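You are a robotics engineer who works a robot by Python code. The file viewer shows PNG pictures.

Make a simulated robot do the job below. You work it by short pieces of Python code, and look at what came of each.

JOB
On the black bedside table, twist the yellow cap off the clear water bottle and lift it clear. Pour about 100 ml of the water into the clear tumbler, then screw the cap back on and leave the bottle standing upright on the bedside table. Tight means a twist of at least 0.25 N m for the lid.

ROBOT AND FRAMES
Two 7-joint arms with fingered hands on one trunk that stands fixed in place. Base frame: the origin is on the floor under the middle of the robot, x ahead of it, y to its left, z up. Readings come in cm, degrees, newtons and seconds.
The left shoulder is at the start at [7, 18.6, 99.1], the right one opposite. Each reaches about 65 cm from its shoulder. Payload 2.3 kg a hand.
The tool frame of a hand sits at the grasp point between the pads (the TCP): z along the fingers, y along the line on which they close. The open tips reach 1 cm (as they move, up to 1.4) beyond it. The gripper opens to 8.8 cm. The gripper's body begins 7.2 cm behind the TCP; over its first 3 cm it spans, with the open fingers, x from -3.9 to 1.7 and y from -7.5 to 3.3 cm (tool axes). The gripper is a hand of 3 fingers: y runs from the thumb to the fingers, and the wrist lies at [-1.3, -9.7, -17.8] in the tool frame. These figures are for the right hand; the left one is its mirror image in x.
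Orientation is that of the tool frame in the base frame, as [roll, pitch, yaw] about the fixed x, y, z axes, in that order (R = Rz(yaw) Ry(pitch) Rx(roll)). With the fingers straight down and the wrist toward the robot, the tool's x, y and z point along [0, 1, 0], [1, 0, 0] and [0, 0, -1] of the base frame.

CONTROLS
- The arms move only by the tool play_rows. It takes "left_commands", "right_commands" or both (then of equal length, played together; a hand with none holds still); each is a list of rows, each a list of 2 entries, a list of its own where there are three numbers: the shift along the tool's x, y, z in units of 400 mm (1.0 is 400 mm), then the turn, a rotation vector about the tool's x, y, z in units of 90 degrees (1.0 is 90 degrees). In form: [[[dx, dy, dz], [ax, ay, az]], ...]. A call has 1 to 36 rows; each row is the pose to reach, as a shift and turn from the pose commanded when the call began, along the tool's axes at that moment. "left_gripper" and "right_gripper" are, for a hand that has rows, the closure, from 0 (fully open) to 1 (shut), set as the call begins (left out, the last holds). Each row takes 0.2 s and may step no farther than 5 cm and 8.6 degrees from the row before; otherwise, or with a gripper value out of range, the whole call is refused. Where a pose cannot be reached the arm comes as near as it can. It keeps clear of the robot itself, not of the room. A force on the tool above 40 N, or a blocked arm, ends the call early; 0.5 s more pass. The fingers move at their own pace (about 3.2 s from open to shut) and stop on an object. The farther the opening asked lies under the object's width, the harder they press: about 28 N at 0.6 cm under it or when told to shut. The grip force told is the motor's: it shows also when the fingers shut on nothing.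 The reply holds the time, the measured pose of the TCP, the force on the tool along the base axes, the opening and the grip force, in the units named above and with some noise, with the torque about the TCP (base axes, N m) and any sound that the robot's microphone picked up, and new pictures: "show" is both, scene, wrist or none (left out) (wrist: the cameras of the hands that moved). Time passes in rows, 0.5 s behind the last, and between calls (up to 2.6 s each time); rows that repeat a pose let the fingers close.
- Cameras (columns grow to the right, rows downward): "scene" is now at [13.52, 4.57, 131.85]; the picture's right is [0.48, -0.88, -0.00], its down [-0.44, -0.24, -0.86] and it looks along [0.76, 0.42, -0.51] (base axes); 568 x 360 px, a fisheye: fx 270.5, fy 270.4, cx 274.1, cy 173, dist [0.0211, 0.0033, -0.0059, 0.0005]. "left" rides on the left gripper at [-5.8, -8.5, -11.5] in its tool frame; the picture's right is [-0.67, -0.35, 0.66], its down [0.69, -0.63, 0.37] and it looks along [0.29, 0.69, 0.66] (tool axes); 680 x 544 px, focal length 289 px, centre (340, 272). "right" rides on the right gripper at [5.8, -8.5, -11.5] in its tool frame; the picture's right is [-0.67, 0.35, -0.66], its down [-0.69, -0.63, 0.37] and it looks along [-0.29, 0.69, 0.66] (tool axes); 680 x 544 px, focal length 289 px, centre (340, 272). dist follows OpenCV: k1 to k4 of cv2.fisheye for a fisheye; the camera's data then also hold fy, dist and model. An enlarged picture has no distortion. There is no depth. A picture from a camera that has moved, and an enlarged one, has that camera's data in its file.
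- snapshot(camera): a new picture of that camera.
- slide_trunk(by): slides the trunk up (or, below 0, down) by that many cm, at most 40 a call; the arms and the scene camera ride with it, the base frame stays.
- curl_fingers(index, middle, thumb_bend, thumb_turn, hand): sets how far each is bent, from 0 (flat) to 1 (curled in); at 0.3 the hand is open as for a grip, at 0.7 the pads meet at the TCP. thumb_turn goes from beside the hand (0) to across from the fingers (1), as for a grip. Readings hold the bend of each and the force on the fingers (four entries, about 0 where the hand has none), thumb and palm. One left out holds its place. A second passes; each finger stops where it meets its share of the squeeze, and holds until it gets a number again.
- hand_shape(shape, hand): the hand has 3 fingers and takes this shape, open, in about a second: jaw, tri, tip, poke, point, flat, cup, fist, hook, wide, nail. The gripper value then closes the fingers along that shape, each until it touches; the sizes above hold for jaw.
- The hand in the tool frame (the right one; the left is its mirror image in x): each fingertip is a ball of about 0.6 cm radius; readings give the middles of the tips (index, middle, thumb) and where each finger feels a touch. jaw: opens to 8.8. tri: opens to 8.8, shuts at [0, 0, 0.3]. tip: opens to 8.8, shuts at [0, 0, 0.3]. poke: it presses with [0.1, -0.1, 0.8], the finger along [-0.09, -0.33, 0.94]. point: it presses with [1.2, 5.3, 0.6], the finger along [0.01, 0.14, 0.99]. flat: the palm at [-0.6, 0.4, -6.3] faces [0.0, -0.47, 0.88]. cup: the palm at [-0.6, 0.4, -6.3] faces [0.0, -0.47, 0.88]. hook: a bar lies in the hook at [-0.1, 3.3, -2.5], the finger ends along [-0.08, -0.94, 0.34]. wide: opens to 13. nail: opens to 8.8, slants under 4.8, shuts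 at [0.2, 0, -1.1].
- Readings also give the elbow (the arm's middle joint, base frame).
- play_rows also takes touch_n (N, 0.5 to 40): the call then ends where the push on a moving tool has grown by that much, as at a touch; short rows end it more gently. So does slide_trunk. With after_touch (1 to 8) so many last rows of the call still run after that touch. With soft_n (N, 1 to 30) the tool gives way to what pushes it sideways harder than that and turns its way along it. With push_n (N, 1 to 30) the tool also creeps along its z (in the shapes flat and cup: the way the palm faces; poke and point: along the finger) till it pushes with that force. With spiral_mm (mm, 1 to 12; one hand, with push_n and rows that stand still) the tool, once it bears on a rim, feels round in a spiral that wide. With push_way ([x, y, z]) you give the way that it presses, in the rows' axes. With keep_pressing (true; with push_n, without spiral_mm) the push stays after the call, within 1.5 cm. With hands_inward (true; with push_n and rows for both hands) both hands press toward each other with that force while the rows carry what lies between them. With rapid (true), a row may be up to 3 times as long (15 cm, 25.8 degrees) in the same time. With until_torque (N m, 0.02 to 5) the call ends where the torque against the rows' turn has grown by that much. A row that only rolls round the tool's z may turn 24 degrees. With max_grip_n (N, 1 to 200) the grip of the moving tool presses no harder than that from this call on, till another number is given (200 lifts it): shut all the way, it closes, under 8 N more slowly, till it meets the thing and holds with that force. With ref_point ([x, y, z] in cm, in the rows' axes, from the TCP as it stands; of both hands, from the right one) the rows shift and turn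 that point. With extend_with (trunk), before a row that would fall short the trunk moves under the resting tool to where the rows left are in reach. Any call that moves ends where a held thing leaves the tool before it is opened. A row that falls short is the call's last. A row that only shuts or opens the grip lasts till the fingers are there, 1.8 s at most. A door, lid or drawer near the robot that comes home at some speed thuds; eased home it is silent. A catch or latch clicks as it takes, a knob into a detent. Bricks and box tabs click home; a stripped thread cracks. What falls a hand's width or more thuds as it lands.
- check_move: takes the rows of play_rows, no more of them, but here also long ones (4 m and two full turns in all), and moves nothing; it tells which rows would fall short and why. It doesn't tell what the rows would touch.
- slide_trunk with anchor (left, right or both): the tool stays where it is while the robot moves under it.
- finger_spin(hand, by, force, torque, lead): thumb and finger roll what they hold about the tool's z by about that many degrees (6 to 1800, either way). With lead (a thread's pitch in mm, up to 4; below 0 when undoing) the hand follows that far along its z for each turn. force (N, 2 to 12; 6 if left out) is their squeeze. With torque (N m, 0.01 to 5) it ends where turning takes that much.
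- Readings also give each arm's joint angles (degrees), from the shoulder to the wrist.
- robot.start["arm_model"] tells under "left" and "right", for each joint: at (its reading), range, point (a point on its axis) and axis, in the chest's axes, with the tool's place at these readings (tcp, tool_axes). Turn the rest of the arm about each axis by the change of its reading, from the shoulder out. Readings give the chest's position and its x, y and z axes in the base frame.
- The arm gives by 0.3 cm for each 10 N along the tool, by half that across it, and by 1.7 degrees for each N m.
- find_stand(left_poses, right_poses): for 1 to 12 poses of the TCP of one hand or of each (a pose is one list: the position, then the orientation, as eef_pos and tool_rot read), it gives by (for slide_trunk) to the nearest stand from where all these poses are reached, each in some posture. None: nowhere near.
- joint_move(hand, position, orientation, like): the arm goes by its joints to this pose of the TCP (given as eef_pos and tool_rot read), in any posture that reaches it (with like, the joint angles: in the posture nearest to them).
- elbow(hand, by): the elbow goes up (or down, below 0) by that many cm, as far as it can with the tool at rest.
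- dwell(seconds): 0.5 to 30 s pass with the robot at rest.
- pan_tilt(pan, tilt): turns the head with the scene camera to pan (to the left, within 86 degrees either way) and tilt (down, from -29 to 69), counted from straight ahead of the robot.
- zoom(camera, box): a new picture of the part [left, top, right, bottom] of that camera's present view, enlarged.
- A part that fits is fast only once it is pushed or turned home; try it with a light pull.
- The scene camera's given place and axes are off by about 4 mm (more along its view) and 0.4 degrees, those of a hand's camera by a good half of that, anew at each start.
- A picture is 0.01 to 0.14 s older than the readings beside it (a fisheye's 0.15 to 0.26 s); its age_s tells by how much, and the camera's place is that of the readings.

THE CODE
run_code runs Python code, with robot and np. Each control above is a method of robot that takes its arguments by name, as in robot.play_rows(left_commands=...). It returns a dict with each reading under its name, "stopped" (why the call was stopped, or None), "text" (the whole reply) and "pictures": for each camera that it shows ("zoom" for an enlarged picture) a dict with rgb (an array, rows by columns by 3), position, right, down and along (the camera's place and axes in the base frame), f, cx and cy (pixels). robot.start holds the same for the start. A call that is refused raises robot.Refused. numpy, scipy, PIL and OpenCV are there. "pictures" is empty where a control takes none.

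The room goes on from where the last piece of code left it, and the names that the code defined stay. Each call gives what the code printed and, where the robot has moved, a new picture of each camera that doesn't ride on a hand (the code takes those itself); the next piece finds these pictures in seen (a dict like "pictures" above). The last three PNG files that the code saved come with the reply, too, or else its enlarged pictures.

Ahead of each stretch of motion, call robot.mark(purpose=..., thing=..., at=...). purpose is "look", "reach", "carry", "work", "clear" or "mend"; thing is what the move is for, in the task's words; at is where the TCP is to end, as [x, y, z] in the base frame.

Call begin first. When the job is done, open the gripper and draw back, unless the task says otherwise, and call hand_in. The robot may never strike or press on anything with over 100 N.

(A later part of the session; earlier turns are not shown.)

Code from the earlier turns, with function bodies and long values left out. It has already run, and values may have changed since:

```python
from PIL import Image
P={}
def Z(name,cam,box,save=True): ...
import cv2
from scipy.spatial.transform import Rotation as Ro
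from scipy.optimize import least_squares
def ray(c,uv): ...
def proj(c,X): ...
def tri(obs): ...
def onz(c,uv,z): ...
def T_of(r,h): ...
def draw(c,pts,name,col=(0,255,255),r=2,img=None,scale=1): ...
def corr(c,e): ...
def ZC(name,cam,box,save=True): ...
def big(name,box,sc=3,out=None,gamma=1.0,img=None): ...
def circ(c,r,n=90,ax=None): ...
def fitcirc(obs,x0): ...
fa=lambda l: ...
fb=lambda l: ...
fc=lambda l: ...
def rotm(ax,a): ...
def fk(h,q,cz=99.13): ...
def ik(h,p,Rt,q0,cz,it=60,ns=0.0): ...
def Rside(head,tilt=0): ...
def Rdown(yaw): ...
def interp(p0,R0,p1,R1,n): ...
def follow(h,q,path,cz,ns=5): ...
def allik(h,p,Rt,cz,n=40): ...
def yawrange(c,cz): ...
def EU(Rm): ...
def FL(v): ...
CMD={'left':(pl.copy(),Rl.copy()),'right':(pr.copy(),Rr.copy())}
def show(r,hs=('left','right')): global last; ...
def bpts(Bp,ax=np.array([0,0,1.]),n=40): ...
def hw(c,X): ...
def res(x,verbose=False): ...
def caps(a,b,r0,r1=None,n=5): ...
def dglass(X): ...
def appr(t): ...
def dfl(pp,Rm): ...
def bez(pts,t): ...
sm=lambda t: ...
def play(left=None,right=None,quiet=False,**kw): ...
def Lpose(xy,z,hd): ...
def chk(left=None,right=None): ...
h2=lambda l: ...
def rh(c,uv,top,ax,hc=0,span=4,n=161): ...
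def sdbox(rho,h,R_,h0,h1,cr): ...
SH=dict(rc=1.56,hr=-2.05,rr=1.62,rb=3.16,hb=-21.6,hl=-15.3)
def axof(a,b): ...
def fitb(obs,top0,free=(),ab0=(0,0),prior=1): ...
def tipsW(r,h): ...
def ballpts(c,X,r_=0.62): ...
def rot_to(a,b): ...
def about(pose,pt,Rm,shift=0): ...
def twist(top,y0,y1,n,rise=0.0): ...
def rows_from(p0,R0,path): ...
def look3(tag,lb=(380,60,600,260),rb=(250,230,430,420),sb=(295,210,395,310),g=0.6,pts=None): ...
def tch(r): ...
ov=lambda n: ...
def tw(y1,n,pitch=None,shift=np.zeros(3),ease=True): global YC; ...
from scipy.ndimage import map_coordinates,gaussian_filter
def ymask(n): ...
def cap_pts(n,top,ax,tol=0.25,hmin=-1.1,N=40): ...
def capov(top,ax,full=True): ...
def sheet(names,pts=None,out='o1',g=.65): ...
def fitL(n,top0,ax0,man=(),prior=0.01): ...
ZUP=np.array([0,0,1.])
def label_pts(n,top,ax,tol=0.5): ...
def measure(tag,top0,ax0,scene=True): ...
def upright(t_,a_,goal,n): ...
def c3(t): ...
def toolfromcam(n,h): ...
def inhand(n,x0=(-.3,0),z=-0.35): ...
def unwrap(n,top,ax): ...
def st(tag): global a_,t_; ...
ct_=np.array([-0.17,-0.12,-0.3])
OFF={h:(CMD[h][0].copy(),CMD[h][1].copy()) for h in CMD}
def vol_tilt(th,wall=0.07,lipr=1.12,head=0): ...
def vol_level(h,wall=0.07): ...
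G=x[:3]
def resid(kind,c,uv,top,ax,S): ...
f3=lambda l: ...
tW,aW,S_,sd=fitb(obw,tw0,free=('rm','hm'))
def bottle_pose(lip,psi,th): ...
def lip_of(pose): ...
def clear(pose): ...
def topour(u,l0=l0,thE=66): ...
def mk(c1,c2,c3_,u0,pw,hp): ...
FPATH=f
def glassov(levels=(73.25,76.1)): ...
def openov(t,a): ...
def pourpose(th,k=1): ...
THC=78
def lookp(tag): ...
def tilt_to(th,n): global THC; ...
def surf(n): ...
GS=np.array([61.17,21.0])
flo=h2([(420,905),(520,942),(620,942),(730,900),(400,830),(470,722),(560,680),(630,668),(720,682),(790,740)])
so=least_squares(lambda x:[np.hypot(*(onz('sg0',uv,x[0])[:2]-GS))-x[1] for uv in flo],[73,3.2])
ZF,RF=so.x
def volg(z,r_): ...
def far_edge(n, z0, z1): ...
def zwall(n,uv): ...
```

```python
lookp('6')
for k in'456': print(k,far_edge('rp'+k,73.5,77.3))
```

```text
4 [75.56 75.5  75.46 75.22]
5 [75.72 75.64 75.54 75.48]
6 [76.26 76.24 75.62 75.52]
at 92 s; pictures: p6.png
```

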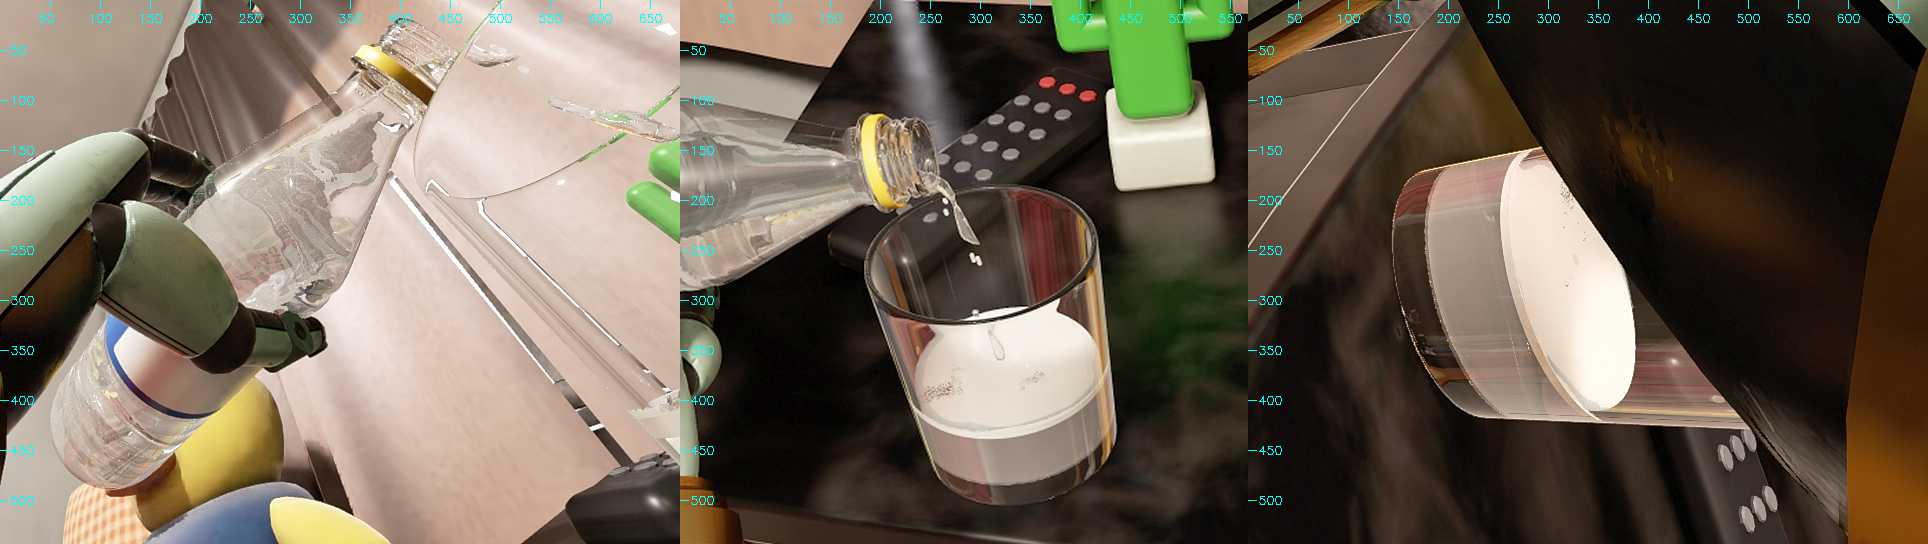

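```python
lookp('7');print(far_edge('rp7',75,77.3))
lp=[pourpose(THC+(66-THC)*sm(t),1-sm(t)) for t in np.linspace(0,1,9)[1:]]
r=play(left=lp);THC=66;lookp('8')
```

```text
[76.6  76.58 75.62 75.5 ]
t 96.6 stopped None chest [0.63, 0.15, 88.03] []
  left [60.77 31.9  82.  ] dp [ 0.2  -0.03  0.13] dR [ 0.21  0.14 -0.12] F [-0.5, 0.7, -3.6] M [-0.19, -0.05, -0.02] open 4.43 28.2 ff [21.3, 10.8, 0.0, 0.0, 34.9, 0.0] q [93.3, 29.4, 37.5, 65.5, -15.4, 89.6, -8.1]
  right [ 35.02 -11.68  87.58] dp [-0.28 -0.27  0.09] dR [ 0.01  0.22 -0.9 ] F [-0.2, 0.2, -0.8] M [0.02, 0.0, -0.02] open 2.54 10.2 ff [5.4, 2.8, 0.1, 0.0, 8.1, 0.0] q [123.0, 39.7, 82.3, 78.9, -32.2, -94.4, -66.0]
["left joints allow a turn about the tool's z of: [220.0, -250.0]"]
at 97 s; pictures: scene, p7.png, p8.png
```

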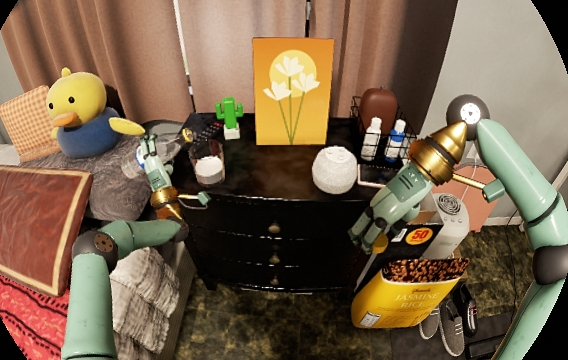

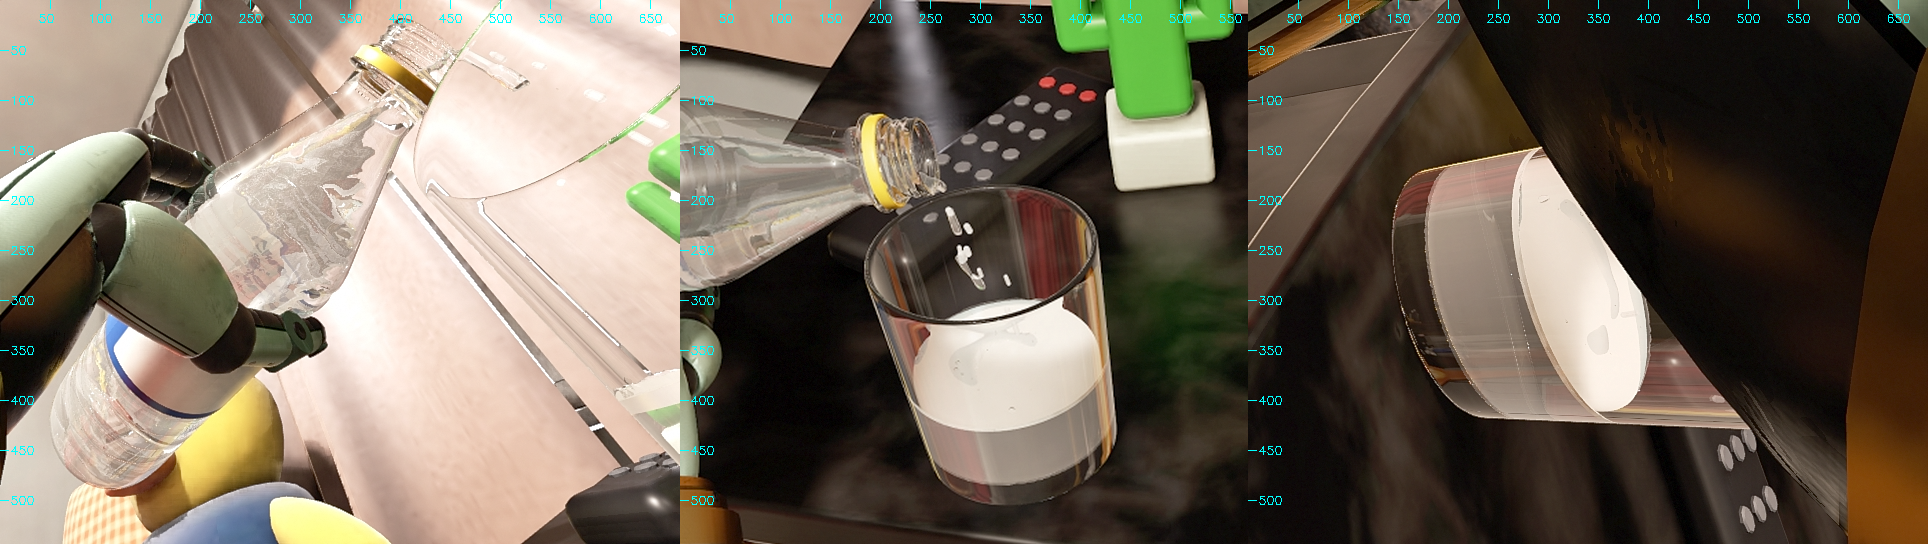

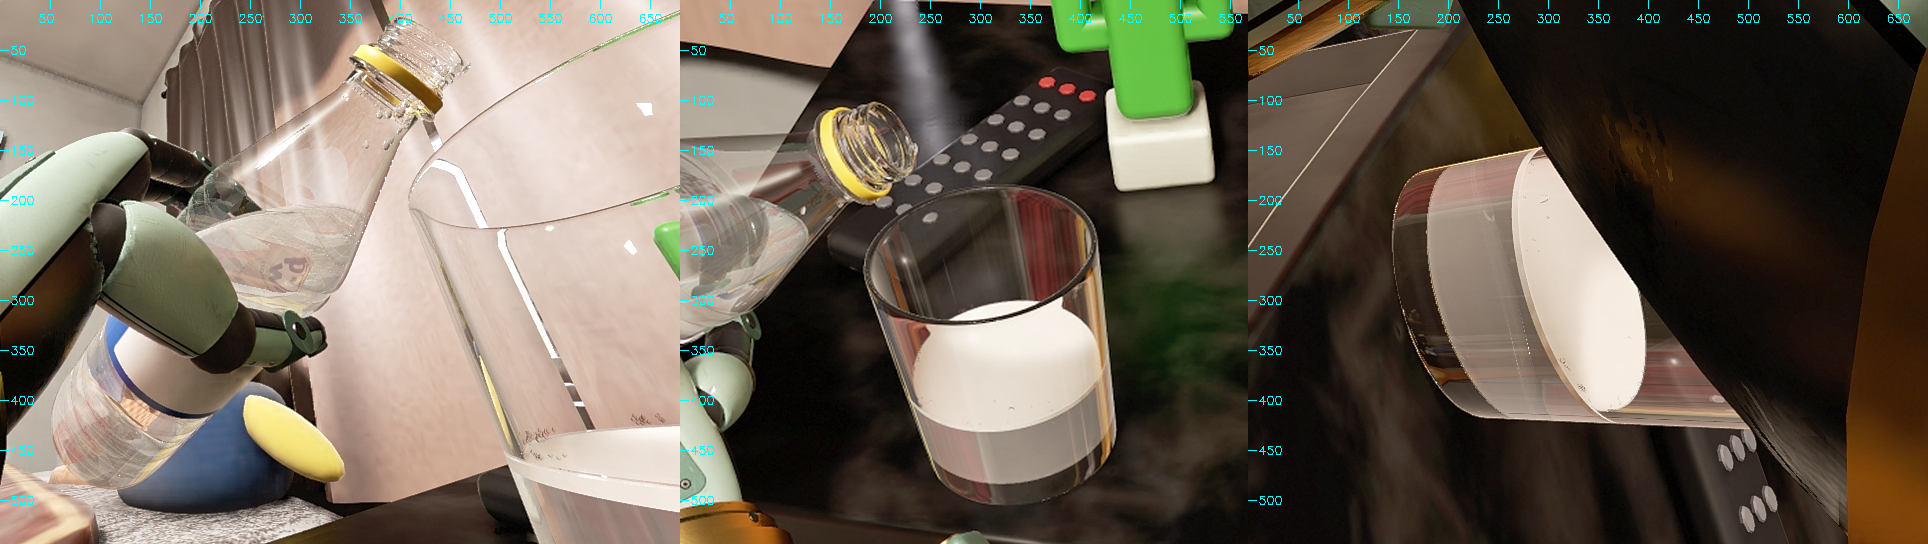

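```python
N=30;ts=np.linspace(0,1,N+1)[1:]
lp=[FPATH(1-sm(t)) for t in ts]
cOFF=OFF['right'][0]+OFF['right'][1]@ct_;YH=155
pHov=cOFF+[0,0,2.7]-Rdown(YH)@ct_;a0=CMD['right'][0]
rp=[]
for t in ts:
    u=sm(np.clip((t-0.68)/0.32,0,1));rp.append((a0+(pHov-a0)*u,Rdown(115+(YH-115)*u)))
t=chk(lp,rp);print(t)
if t.startswith('every'):
    robot.mark(purpose='carry',thing='clear water bottle',at=FL(lp[-1][0]))
    r=play(lp,rp);YC=YH;tch(r)
    look3('y',lb=(400,40,660,260),sb=(295,200,395,300));print(inhand('ry',ct_[:2]))
    ZC('lyf','left',[130,60,620,544])
```

```text
every row is in reach
left fingertips at the last pose, as now bent (base frame): [[38.6, -8.9, 72.3], [38.6, -8.8, 70.9], [32.4, -9.6, 72.1]]
right fingertips at the last pose, as now bent (base frame): [[33.4, -7.4, 84.5], [34.1, -6.0, 84.5], [37.0, -8.6, 84.6]]
t 103.8 stopped None chest [0.49, -0.06, 88.12] []
  left [35.36 -9.02 71.99] dp [-0.02  0.04  0.05] dR [ 0.31 -0.09 -0.27] F [-0.3, 0.0, -4.8] M [-0.03, 0.0, 0.0] open 4.43 27.6 ff [22.1, 10.8, 0.1, 0.0, 32.2, 0.1] q [84.7, 17.9, 48.9, 123.6, -37.5, 71.6, 27.7]
  right [35.22 -7.61 84.63] dp [-0.1  -0.05 -0.06] dR [ 0.31 -0.04 -0.4 ] F [0.7, -0.4, 0.1] M [-0.01, -0.01, 0.02] open 2.54 9.9 ff [5.4, 2.8, 0.0, 0.1, 7.9, 0.0] q [115.8, 17.3, 81.8, 60.4, -31.3, -111.7, -100.1]
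["left joints allow a turn about the tool's z of: [310.0, -240.0]", "right joints allow a turn about the tool's z of: [240.0, -10.0]"]
left touch [[-0.56, 2.9, 0.18], [0.96, 2.92, 0.27], [-0.23, -2.92, -0.21]] tips [[-0.51, 3.13, 0.36], [0.89, 3.15, 0.34], [-0.18, -3.08, 0.18]] meanF None
right touch [[0.52, 1.4, 0.25], [-0.82, 1.26, 0.33], [0.04, -1.75, 0.21]] tips [[0.53, 1.68, 0.31], [-1.0, 1.76, 0.29], [0.04, -2.09, 0.16]] meanF None
(array([-0.11, -0.16]), 38, np.float64(0.72))
at 104 s; pictures: scene, vy.png, lyf.png
```

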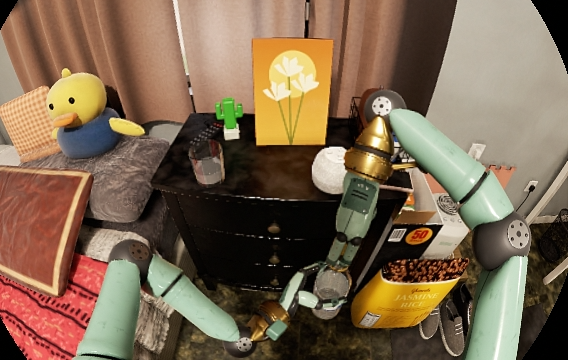

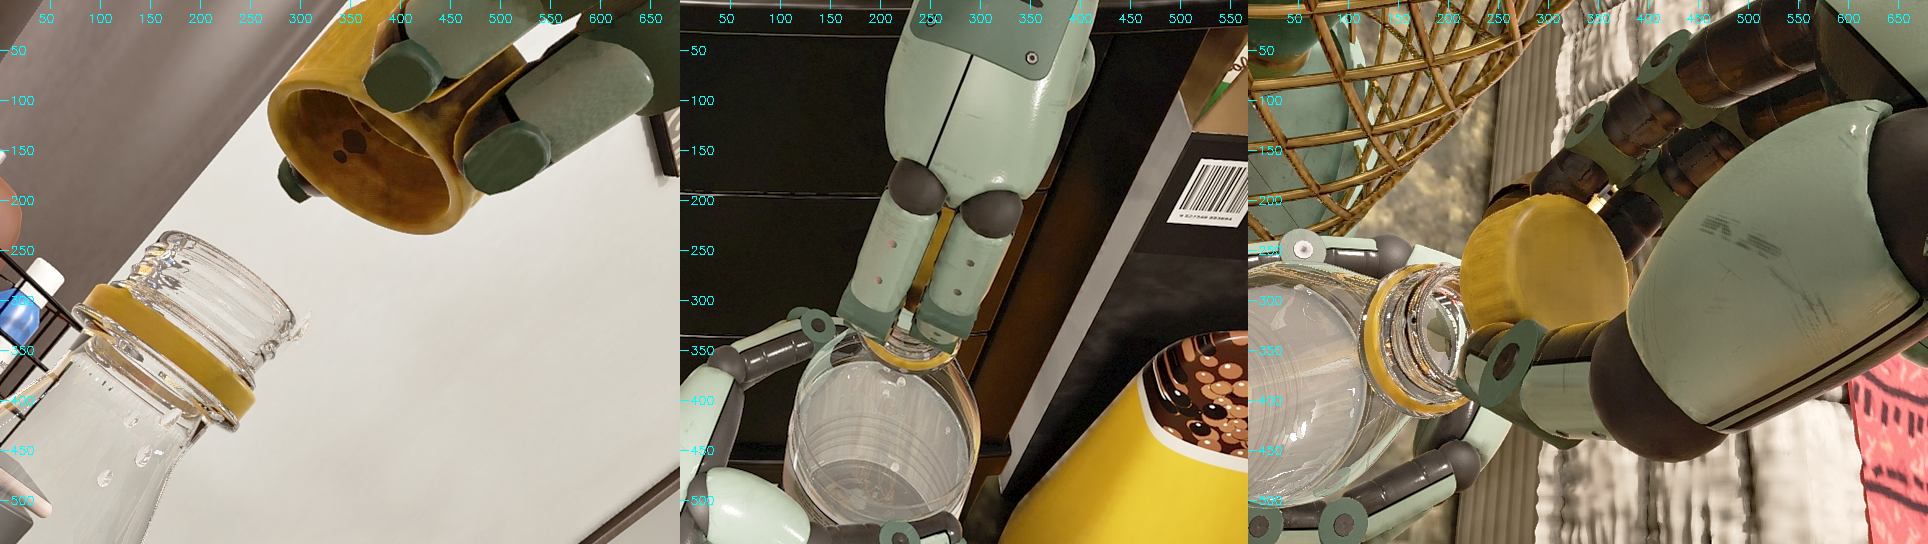

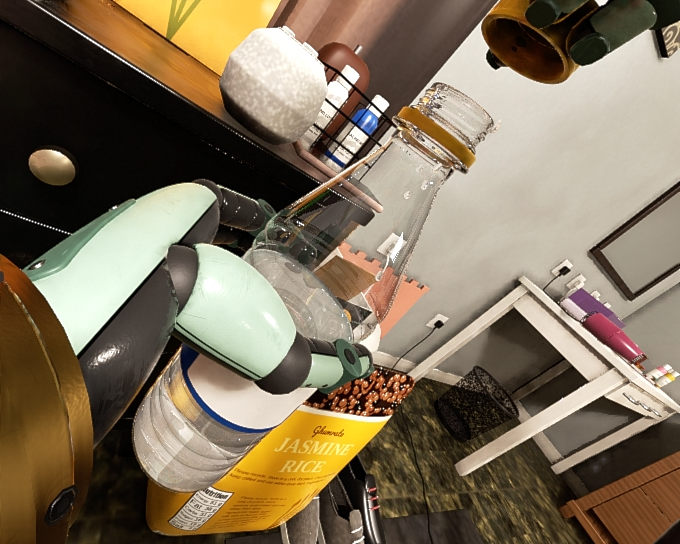

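```python
look3('y',lb=(400,40,660,260),sb=(295,200,395,300));ZC('ly3','left',[160,300,400,520],False);ZC('sy2','scene',[295,235,385,325],False)
Image.fromarray(np.hstack([big(n,(50,50,500,470),2,None,.65) for n in('lw','ly')])).save('o1.png')
Image.fromarray(np.hstack([big(n,(90,180,390,440),3,None,.6) for n in('rw','ry')])).save('o2.png')
big('sy2',(60,100,360,520),2,'o3',.7)
```

```text
at 104 s; pictures: o1.png, o2.png, o3.png
```

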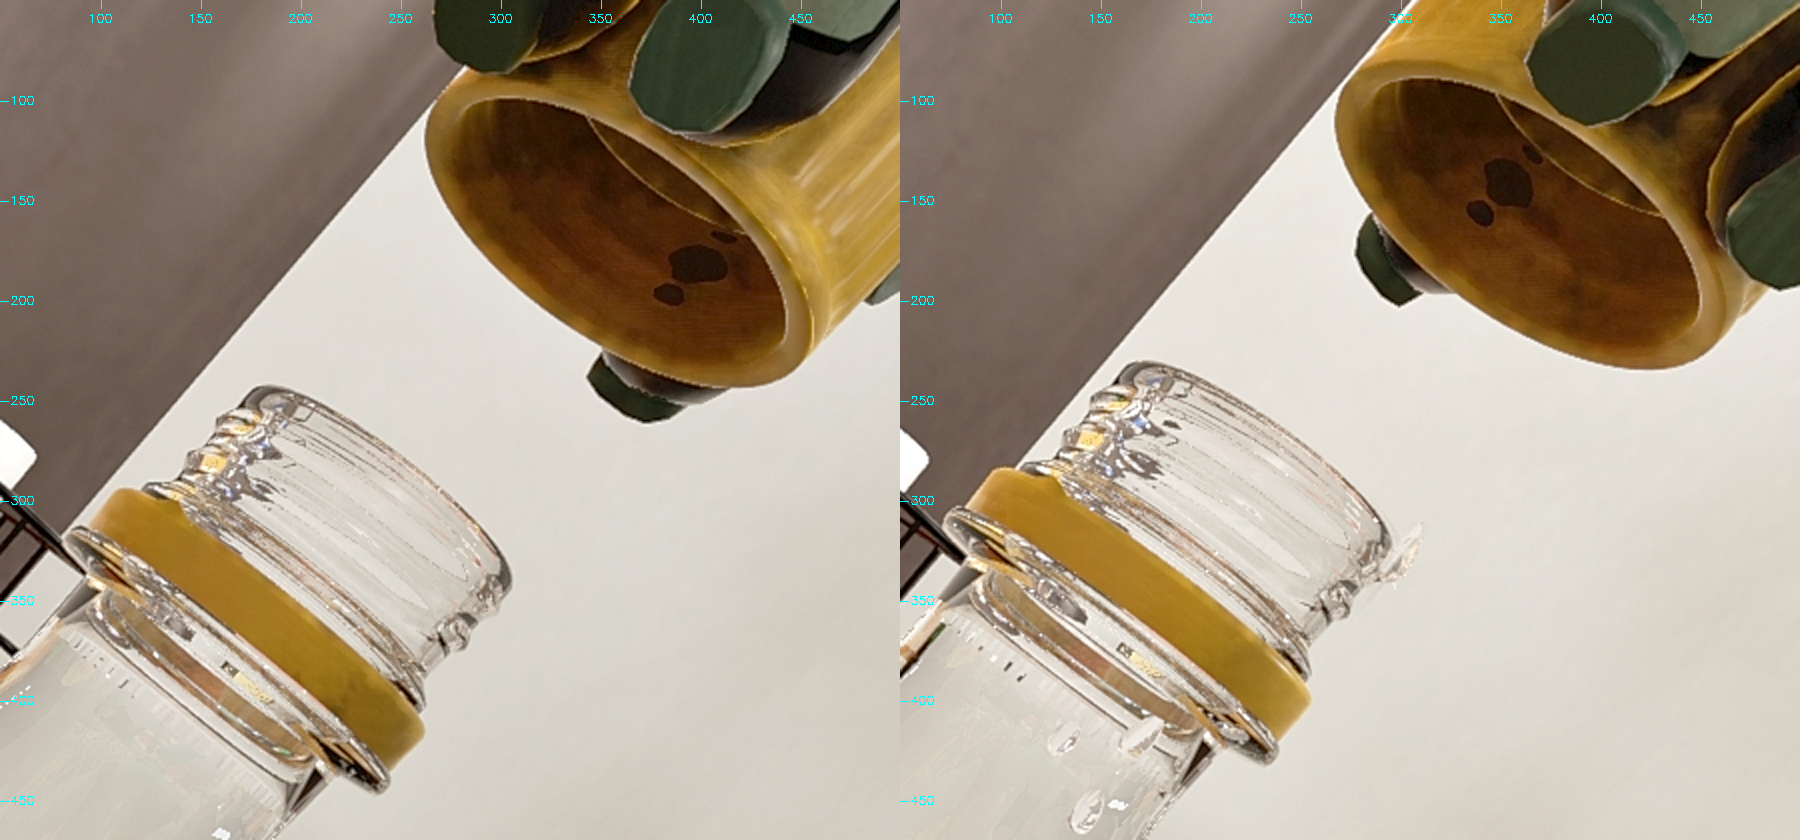

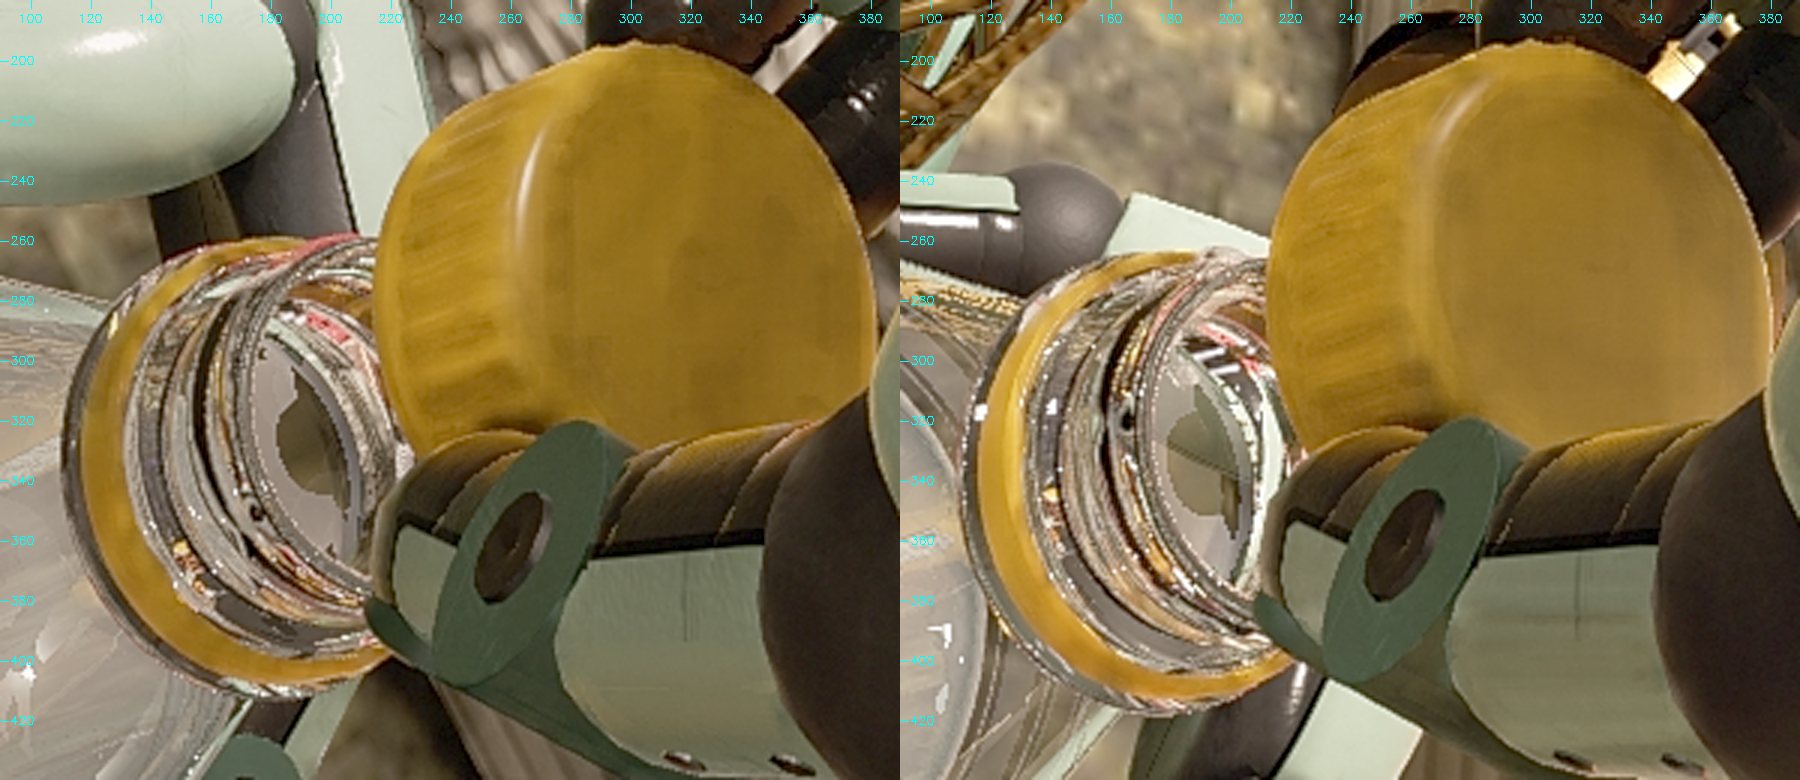

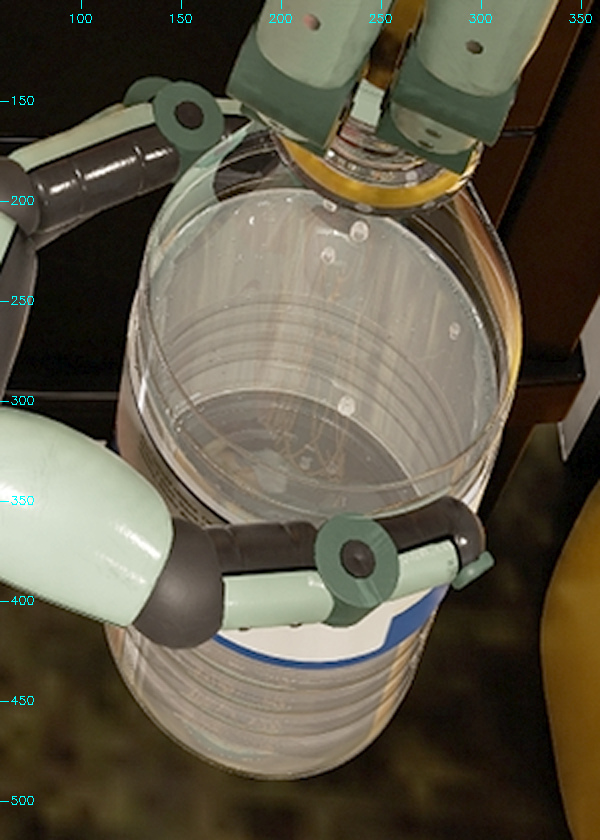

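```python
g2=lambda x,y,o=0:(50+(x-o)/2-.25,50+y/2-.25)
g3=lambda x,y,o=0:(90+(x-o)/3-.33,180+y/3-.33)
def rel(k,ringL,ringR,capL,mouthL,lab):
    ob=[('ring','l'+k,ringL*2),('mouth','l'+k,mouthL),('ring','r'+k,ringR),('label',lab,label_pts(lab,tW,aW,.5))]
    t,a,_,sd=fitb(ob,tW)
    cp=cap_pts('r'+k,toolfromcam('r'+k,'right')[0]+toolfromcam('r'+k,'right')[1]@np.array([-.15,-.15,-.35]),ZUP,.15)
    so=least_squares(lambda x:[resid('cap','l'+k,uv,x,ZUP,SH) for uv in capL*2]+[resid('cap','r'+k,uv,x,ZUP,SH) for uv in cp[::3]],t+[0,0,3],loss='soft_l1')
    print(k,'neck',t,np.degrees(a[:2]),round(sd,2),'cap',so.x,np.std(so.fun).round(2),'cap-neck',so.x-t);return t,a,so.x
tw_,aw_,cw_=rel('w',[g2(63,545),g2(82,527),g2(390,778),g2(378,796)],[g3(61,470),g3(90,345),g3(160,266),g3(100,605),g3(190,678),g3(290,699)],[g2(424,140),g2(450,218),g2(520,295),g2(600,346),g2(740,388),g2(795,372),g2(440,92)],[g2(242,400),g2(268,385),g2(350,415),g2(440,480),g2(500,545),g2(513,578)],'lw3')
ty_,ay_,cy_=rel('y',[g2(944,522,900),g2(962,505,900),g2(1279,748,900),g2(1266,766,900)],[g3(962,485,900),g3(992,360,900),g3(1065,275,900),g3(1000,622,900),g3(1085,697,900),g3(1170,717,900)],[g2(1335,120,900),g2(1360,195,900),g2(1450,293,900),g2(1540,345,900),g2(1650,370,900),g2(1710,352,900),g2(1352,70,900)],[g2(1118,376,900),g2(1145,360,900),g2(1230,388,900),g2(1320,450,900),g2(1380,513,900),g2(1392,545,900)],'ly3')
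print('needed cap shift',(cw_-tw_)-(cy_-ty_))
ws2=[(60+x/2,100+y/2) for x,y in[(165,240),(215,198),(290,187),(420,225),(475,280),(500,370),(420,495),(270,520),(185,455)]]
for h in(-9.6,-10,-10.4):
    c=ty_+h*ay_;X=np.array([onz('sy2',uv,c[2]) for uv in ws2]);print(h,np.hypot(*(X-c)[:,:2].T))
sheet(['sy2','lyf'],np.vstack([openov(ty_,ay_),circ(ty_-10*ay_,3.12,50)]))
```

```text
w neck [35.39 -7.76 82.21] [0.48 0.92] 2.44 cap [35.63 -7.73 85.33] 4.6 cap-neck [0.25 0.03 3.12]
y neck [35.78 -7.73 82.42] [4.01 0.23] 3.2 cap [35.79 -7.9  85.66] 6.44 cap-neck [ 0.01 -0.17  3.24]
needed cap shift [ 0.24  0.2  -0.12]
-9.6 [2.94 2.86 2.72 3.   3.16 3.15 2.95 3.29 3.22]
-10 [3.02 3.03 2.95 3.23 3.34 3.24 2.84 3.1  3.05]
-10.4 [3.12 3.2  3.18 3.46 3.53 3.34 2.74 2.9  2.88]
at 104 s; pictures: o1.png
```

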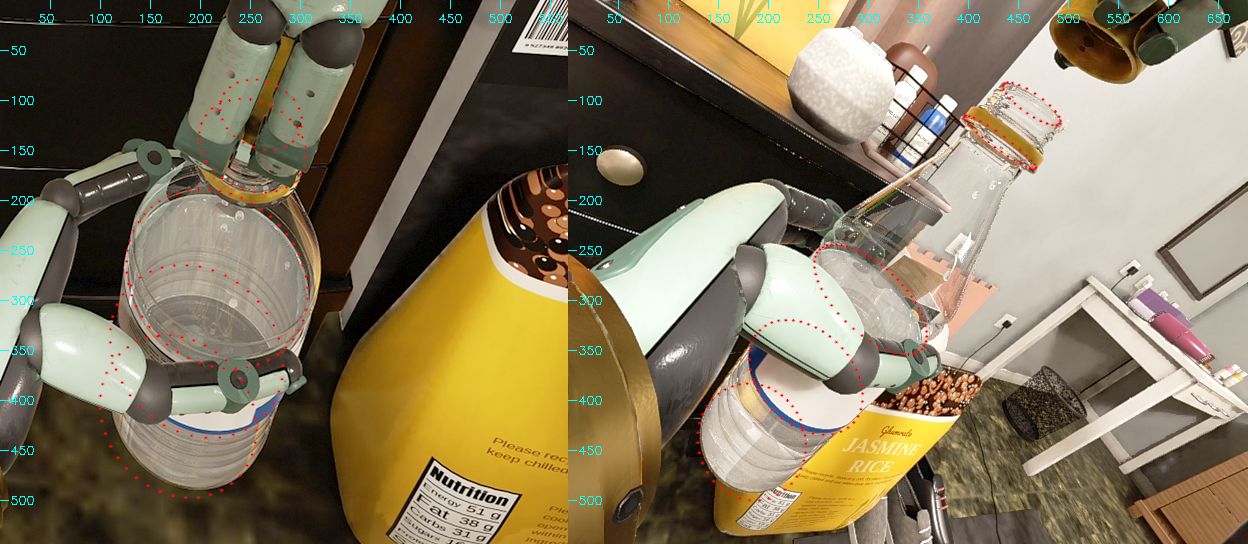

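```python
a0,R0_=CMD['right']
robot.mark(purpose='carry',thing='yellow cap',at=FL(a0-[0,0,2.8]))
lp=upright(ty_,axof(np.radians(2.5),np.radians(1.0)),ty_+[-0.24,-0.2,0],5)
rp=[(a0-[0,0,1.8*sm(t)],R0_) for t in np.linspace(0,1,6)[1:]]
r=play(lp,rp);tch(r)
look3('z');ZC('lz3','left',[160,300,400,520],False)
Image.fromarray(np.hstack([big(n,(130,90,580,470),2,None,.65) for n in('lv','lz')])).save('o1.png')
Image.fromarray(np.hstack([big(n,(120,180,420,440),3,None,.6) for n in('rv','rz')])).save('o2.png')
```

```text
t 105.0 stopped None chest [0.5, -0.07, 88.12] []
  left [35.65 -8.98 71.94] dp [0.06 0.1  0.03] dR [ 0.18  0.09 -0.19] F [-0.6, 0.2, -4.0] M [-0.04, 0.0, -0.03] open 4.43 28.2 ff [22.2, 10.6, 0.1, 0.0, 32.2, 0.0] q [84.8, 17.6, 48.3, 122.6, -38.6, 71.9, 26.9]
  right [35.3  -7.75 82.95] dp [-0.02 -0.19  0.06] dR [ 0.31 -0.04 -0.4 ] F [-0.9, -0.8, -0.1] M [-0.01, 0.04, -0.03] open 2.54 9.8 ff [5.2, 3.3, 0.0, 0.0, 8.3, 0.0] q [114.0, 18.8, 80.8, 63.7, -32.5, -108.7, -101.0]
["left joints allow a turn about the tool's z of: [310.0, -90.0]", "right joints allow a turn about the tool's z of: [240.0, -20.0]"]
left touch [[-0.55, 2.96, 0.14], [0.92, 2.86, 0.21], [-0.24, -2.89, -0.27]] tips [[-0.51, 3.13, 0.36], [0.89, 3.15, 0.34], [-0.18, -3.08, 0.18]] meanF None
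right touch [[0.52, 1.34, 0.29], [-0.77, 1.37, 0.3], [-0.07, -1.73, 0.12]] tips [[0.53, 1.68, 0.31], [-1.0, 1.76, 0.29], [0.04, -2.09, 0.16]] meanF None
at 105 s; pictures: scene, vz.png, o1.png, o2.png
```

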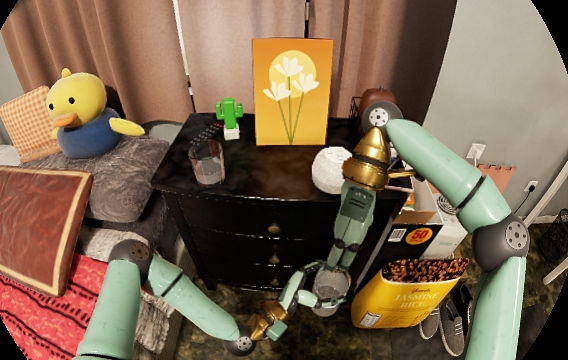

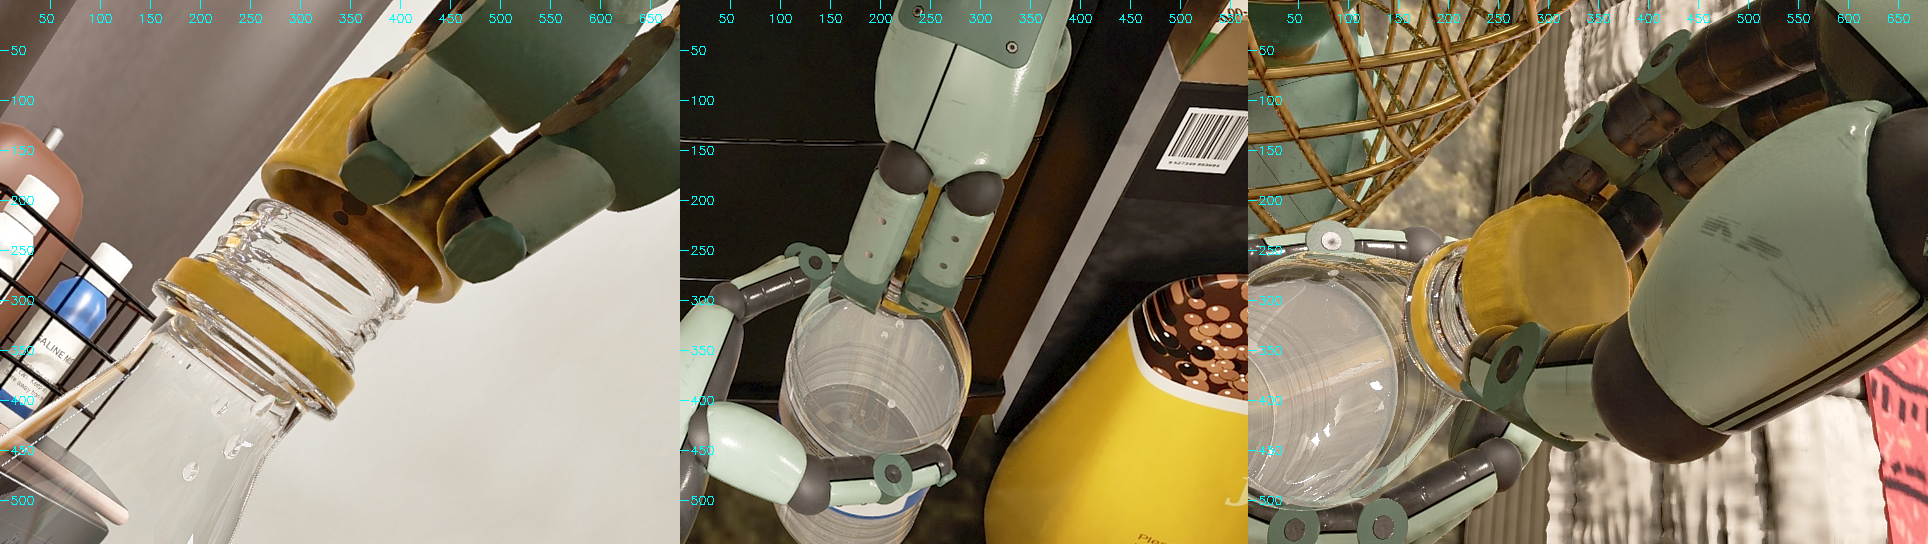

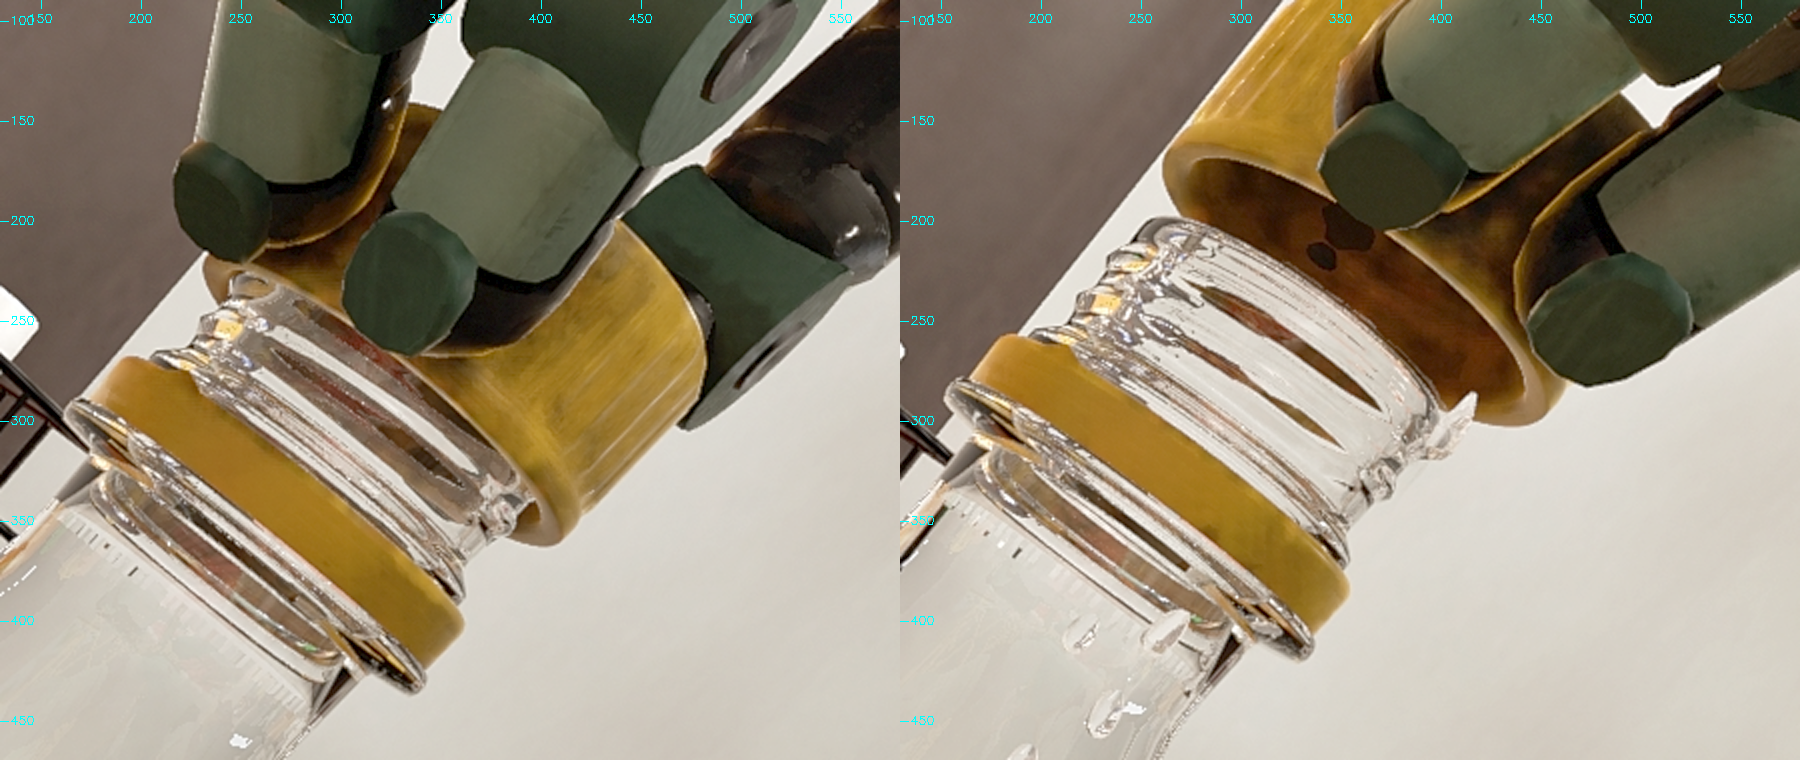

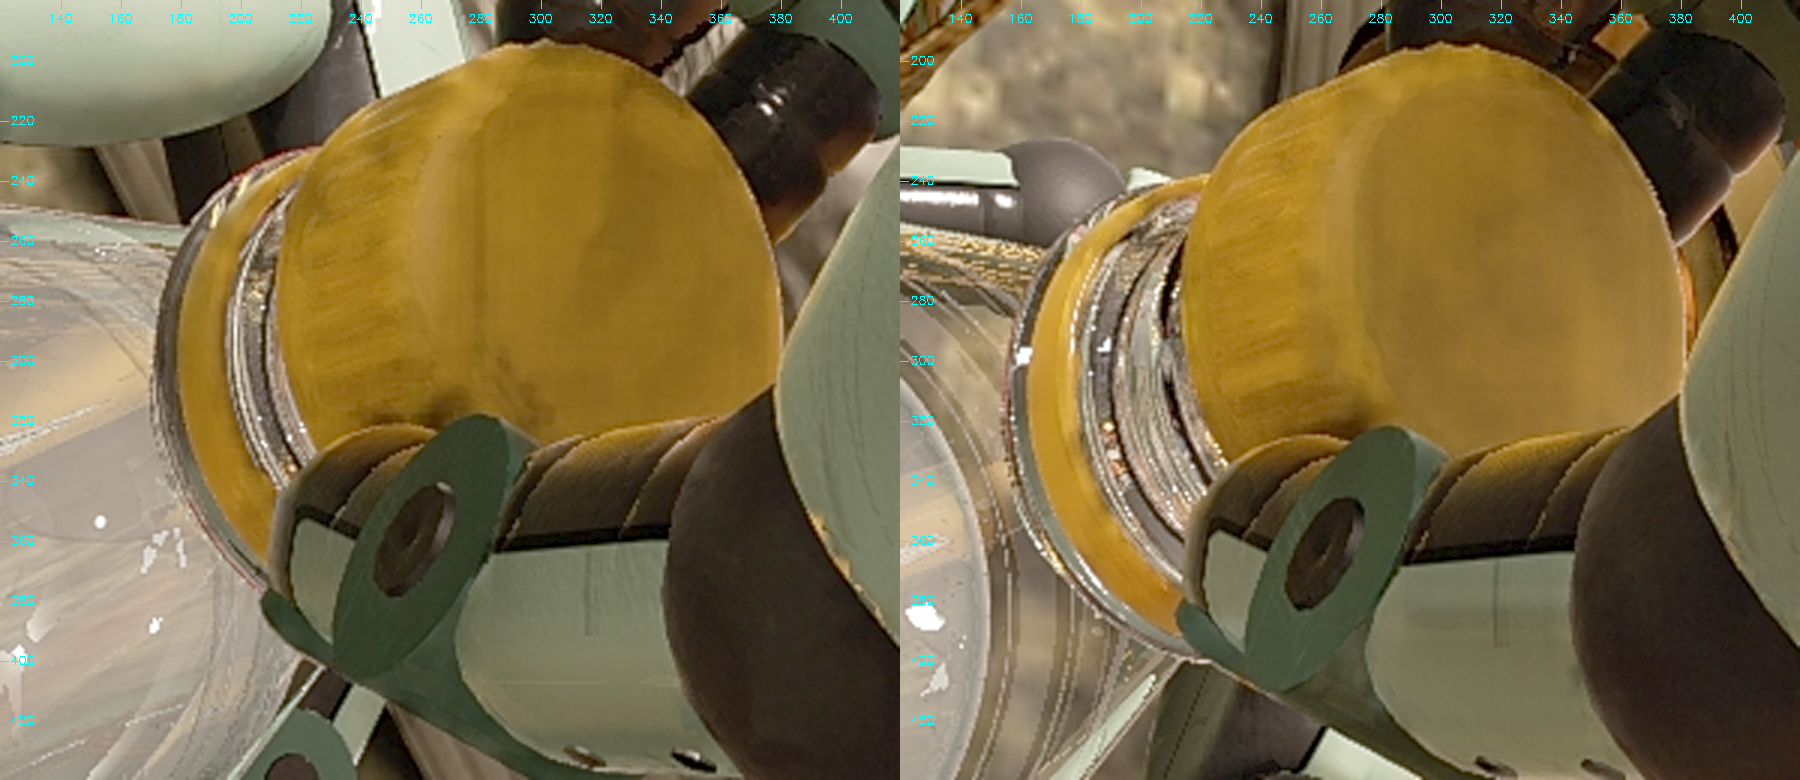

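```python
a0,R0_=CMD['right']
rp=[(a0+np.array([0.1,0.1,0])*min(1,k/2)-[0,0,0.125*k],R0_) for k in range(1,11)]
r=play(right=rp,touch_n=2.5);tch(r)
look3('A')
Image.fromarray(np.hstack([big(n,(130,90,580,470),2,None,.65) for n in('lv','lA')])).save('o1.png')
Image.fromarray(np.hstack([big(n,(120,180,420,440),3,None,.6) for n in('rv','rA')])).save('o2.png')
```

```text
t 107.8 stopped stopped in row 10 (right hand): the force on the tool changed by as much as was asked; the commanded pose now lies on the row's line, as far along as the tool got chest [0.49, -0.08, 88.12] []
  left [35.63 -8.99 71.92] dp [0.04 0.09 0.01] dR [ 0.08  0.08 -0.19] F [-0.6, 0.9, -5.4] M [-0.05, -0.03, 0.0] open 4.43 27.7 ff [21.8, 10.8, 0.1, 0.1, 32.5, 0.1] q [84.7, 17.6, 48.3, 122.5, -38.7, 72.0, 26.9]
  right [35.29 -7.64 81.94] dp [0. 0. 0.] dR [0. 0. 0.] F [-0.4, -0.1, 2.2] M [0.0, -0.06, 0.04] open 2.57 10.0 ff [5.6, 3.0, 0.1, 0.0, 8.8, 0.0] q [113.0, 19.2, 80.1, 65.3, -33.2, -106.8, -101.4]
["right joints allow a turn about the tool's z of: [230.0, -30.0]", "stopped in row 10 (right hand): the force on the tool changed by as much as was asked; the commanded pose now lies on the row's line, as far along as the tool got"]
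left touch [[-0.45, 2.89, 0.2], [0.99, 2.89, 0.19], [-0.19, -2.91, -0.25]] tips [[-0.51, 3.13, 0.36], [0.89, 3.15, 0.34], [-0.18, -3.08, 0.18]] meanF None
right touch [[0.46, 1.31, 0.24], [-0.85, 1.24, 0.29], [-0.16, -1.62, 0.22]] tips [[0.53, 1.68, 0.31], [-1.0, 1.76, 0.29], [-0.03, -2.0, 0.24]] meanF None
at 108 s; pictures: scene, vA.png, o1.png, o2.png
```

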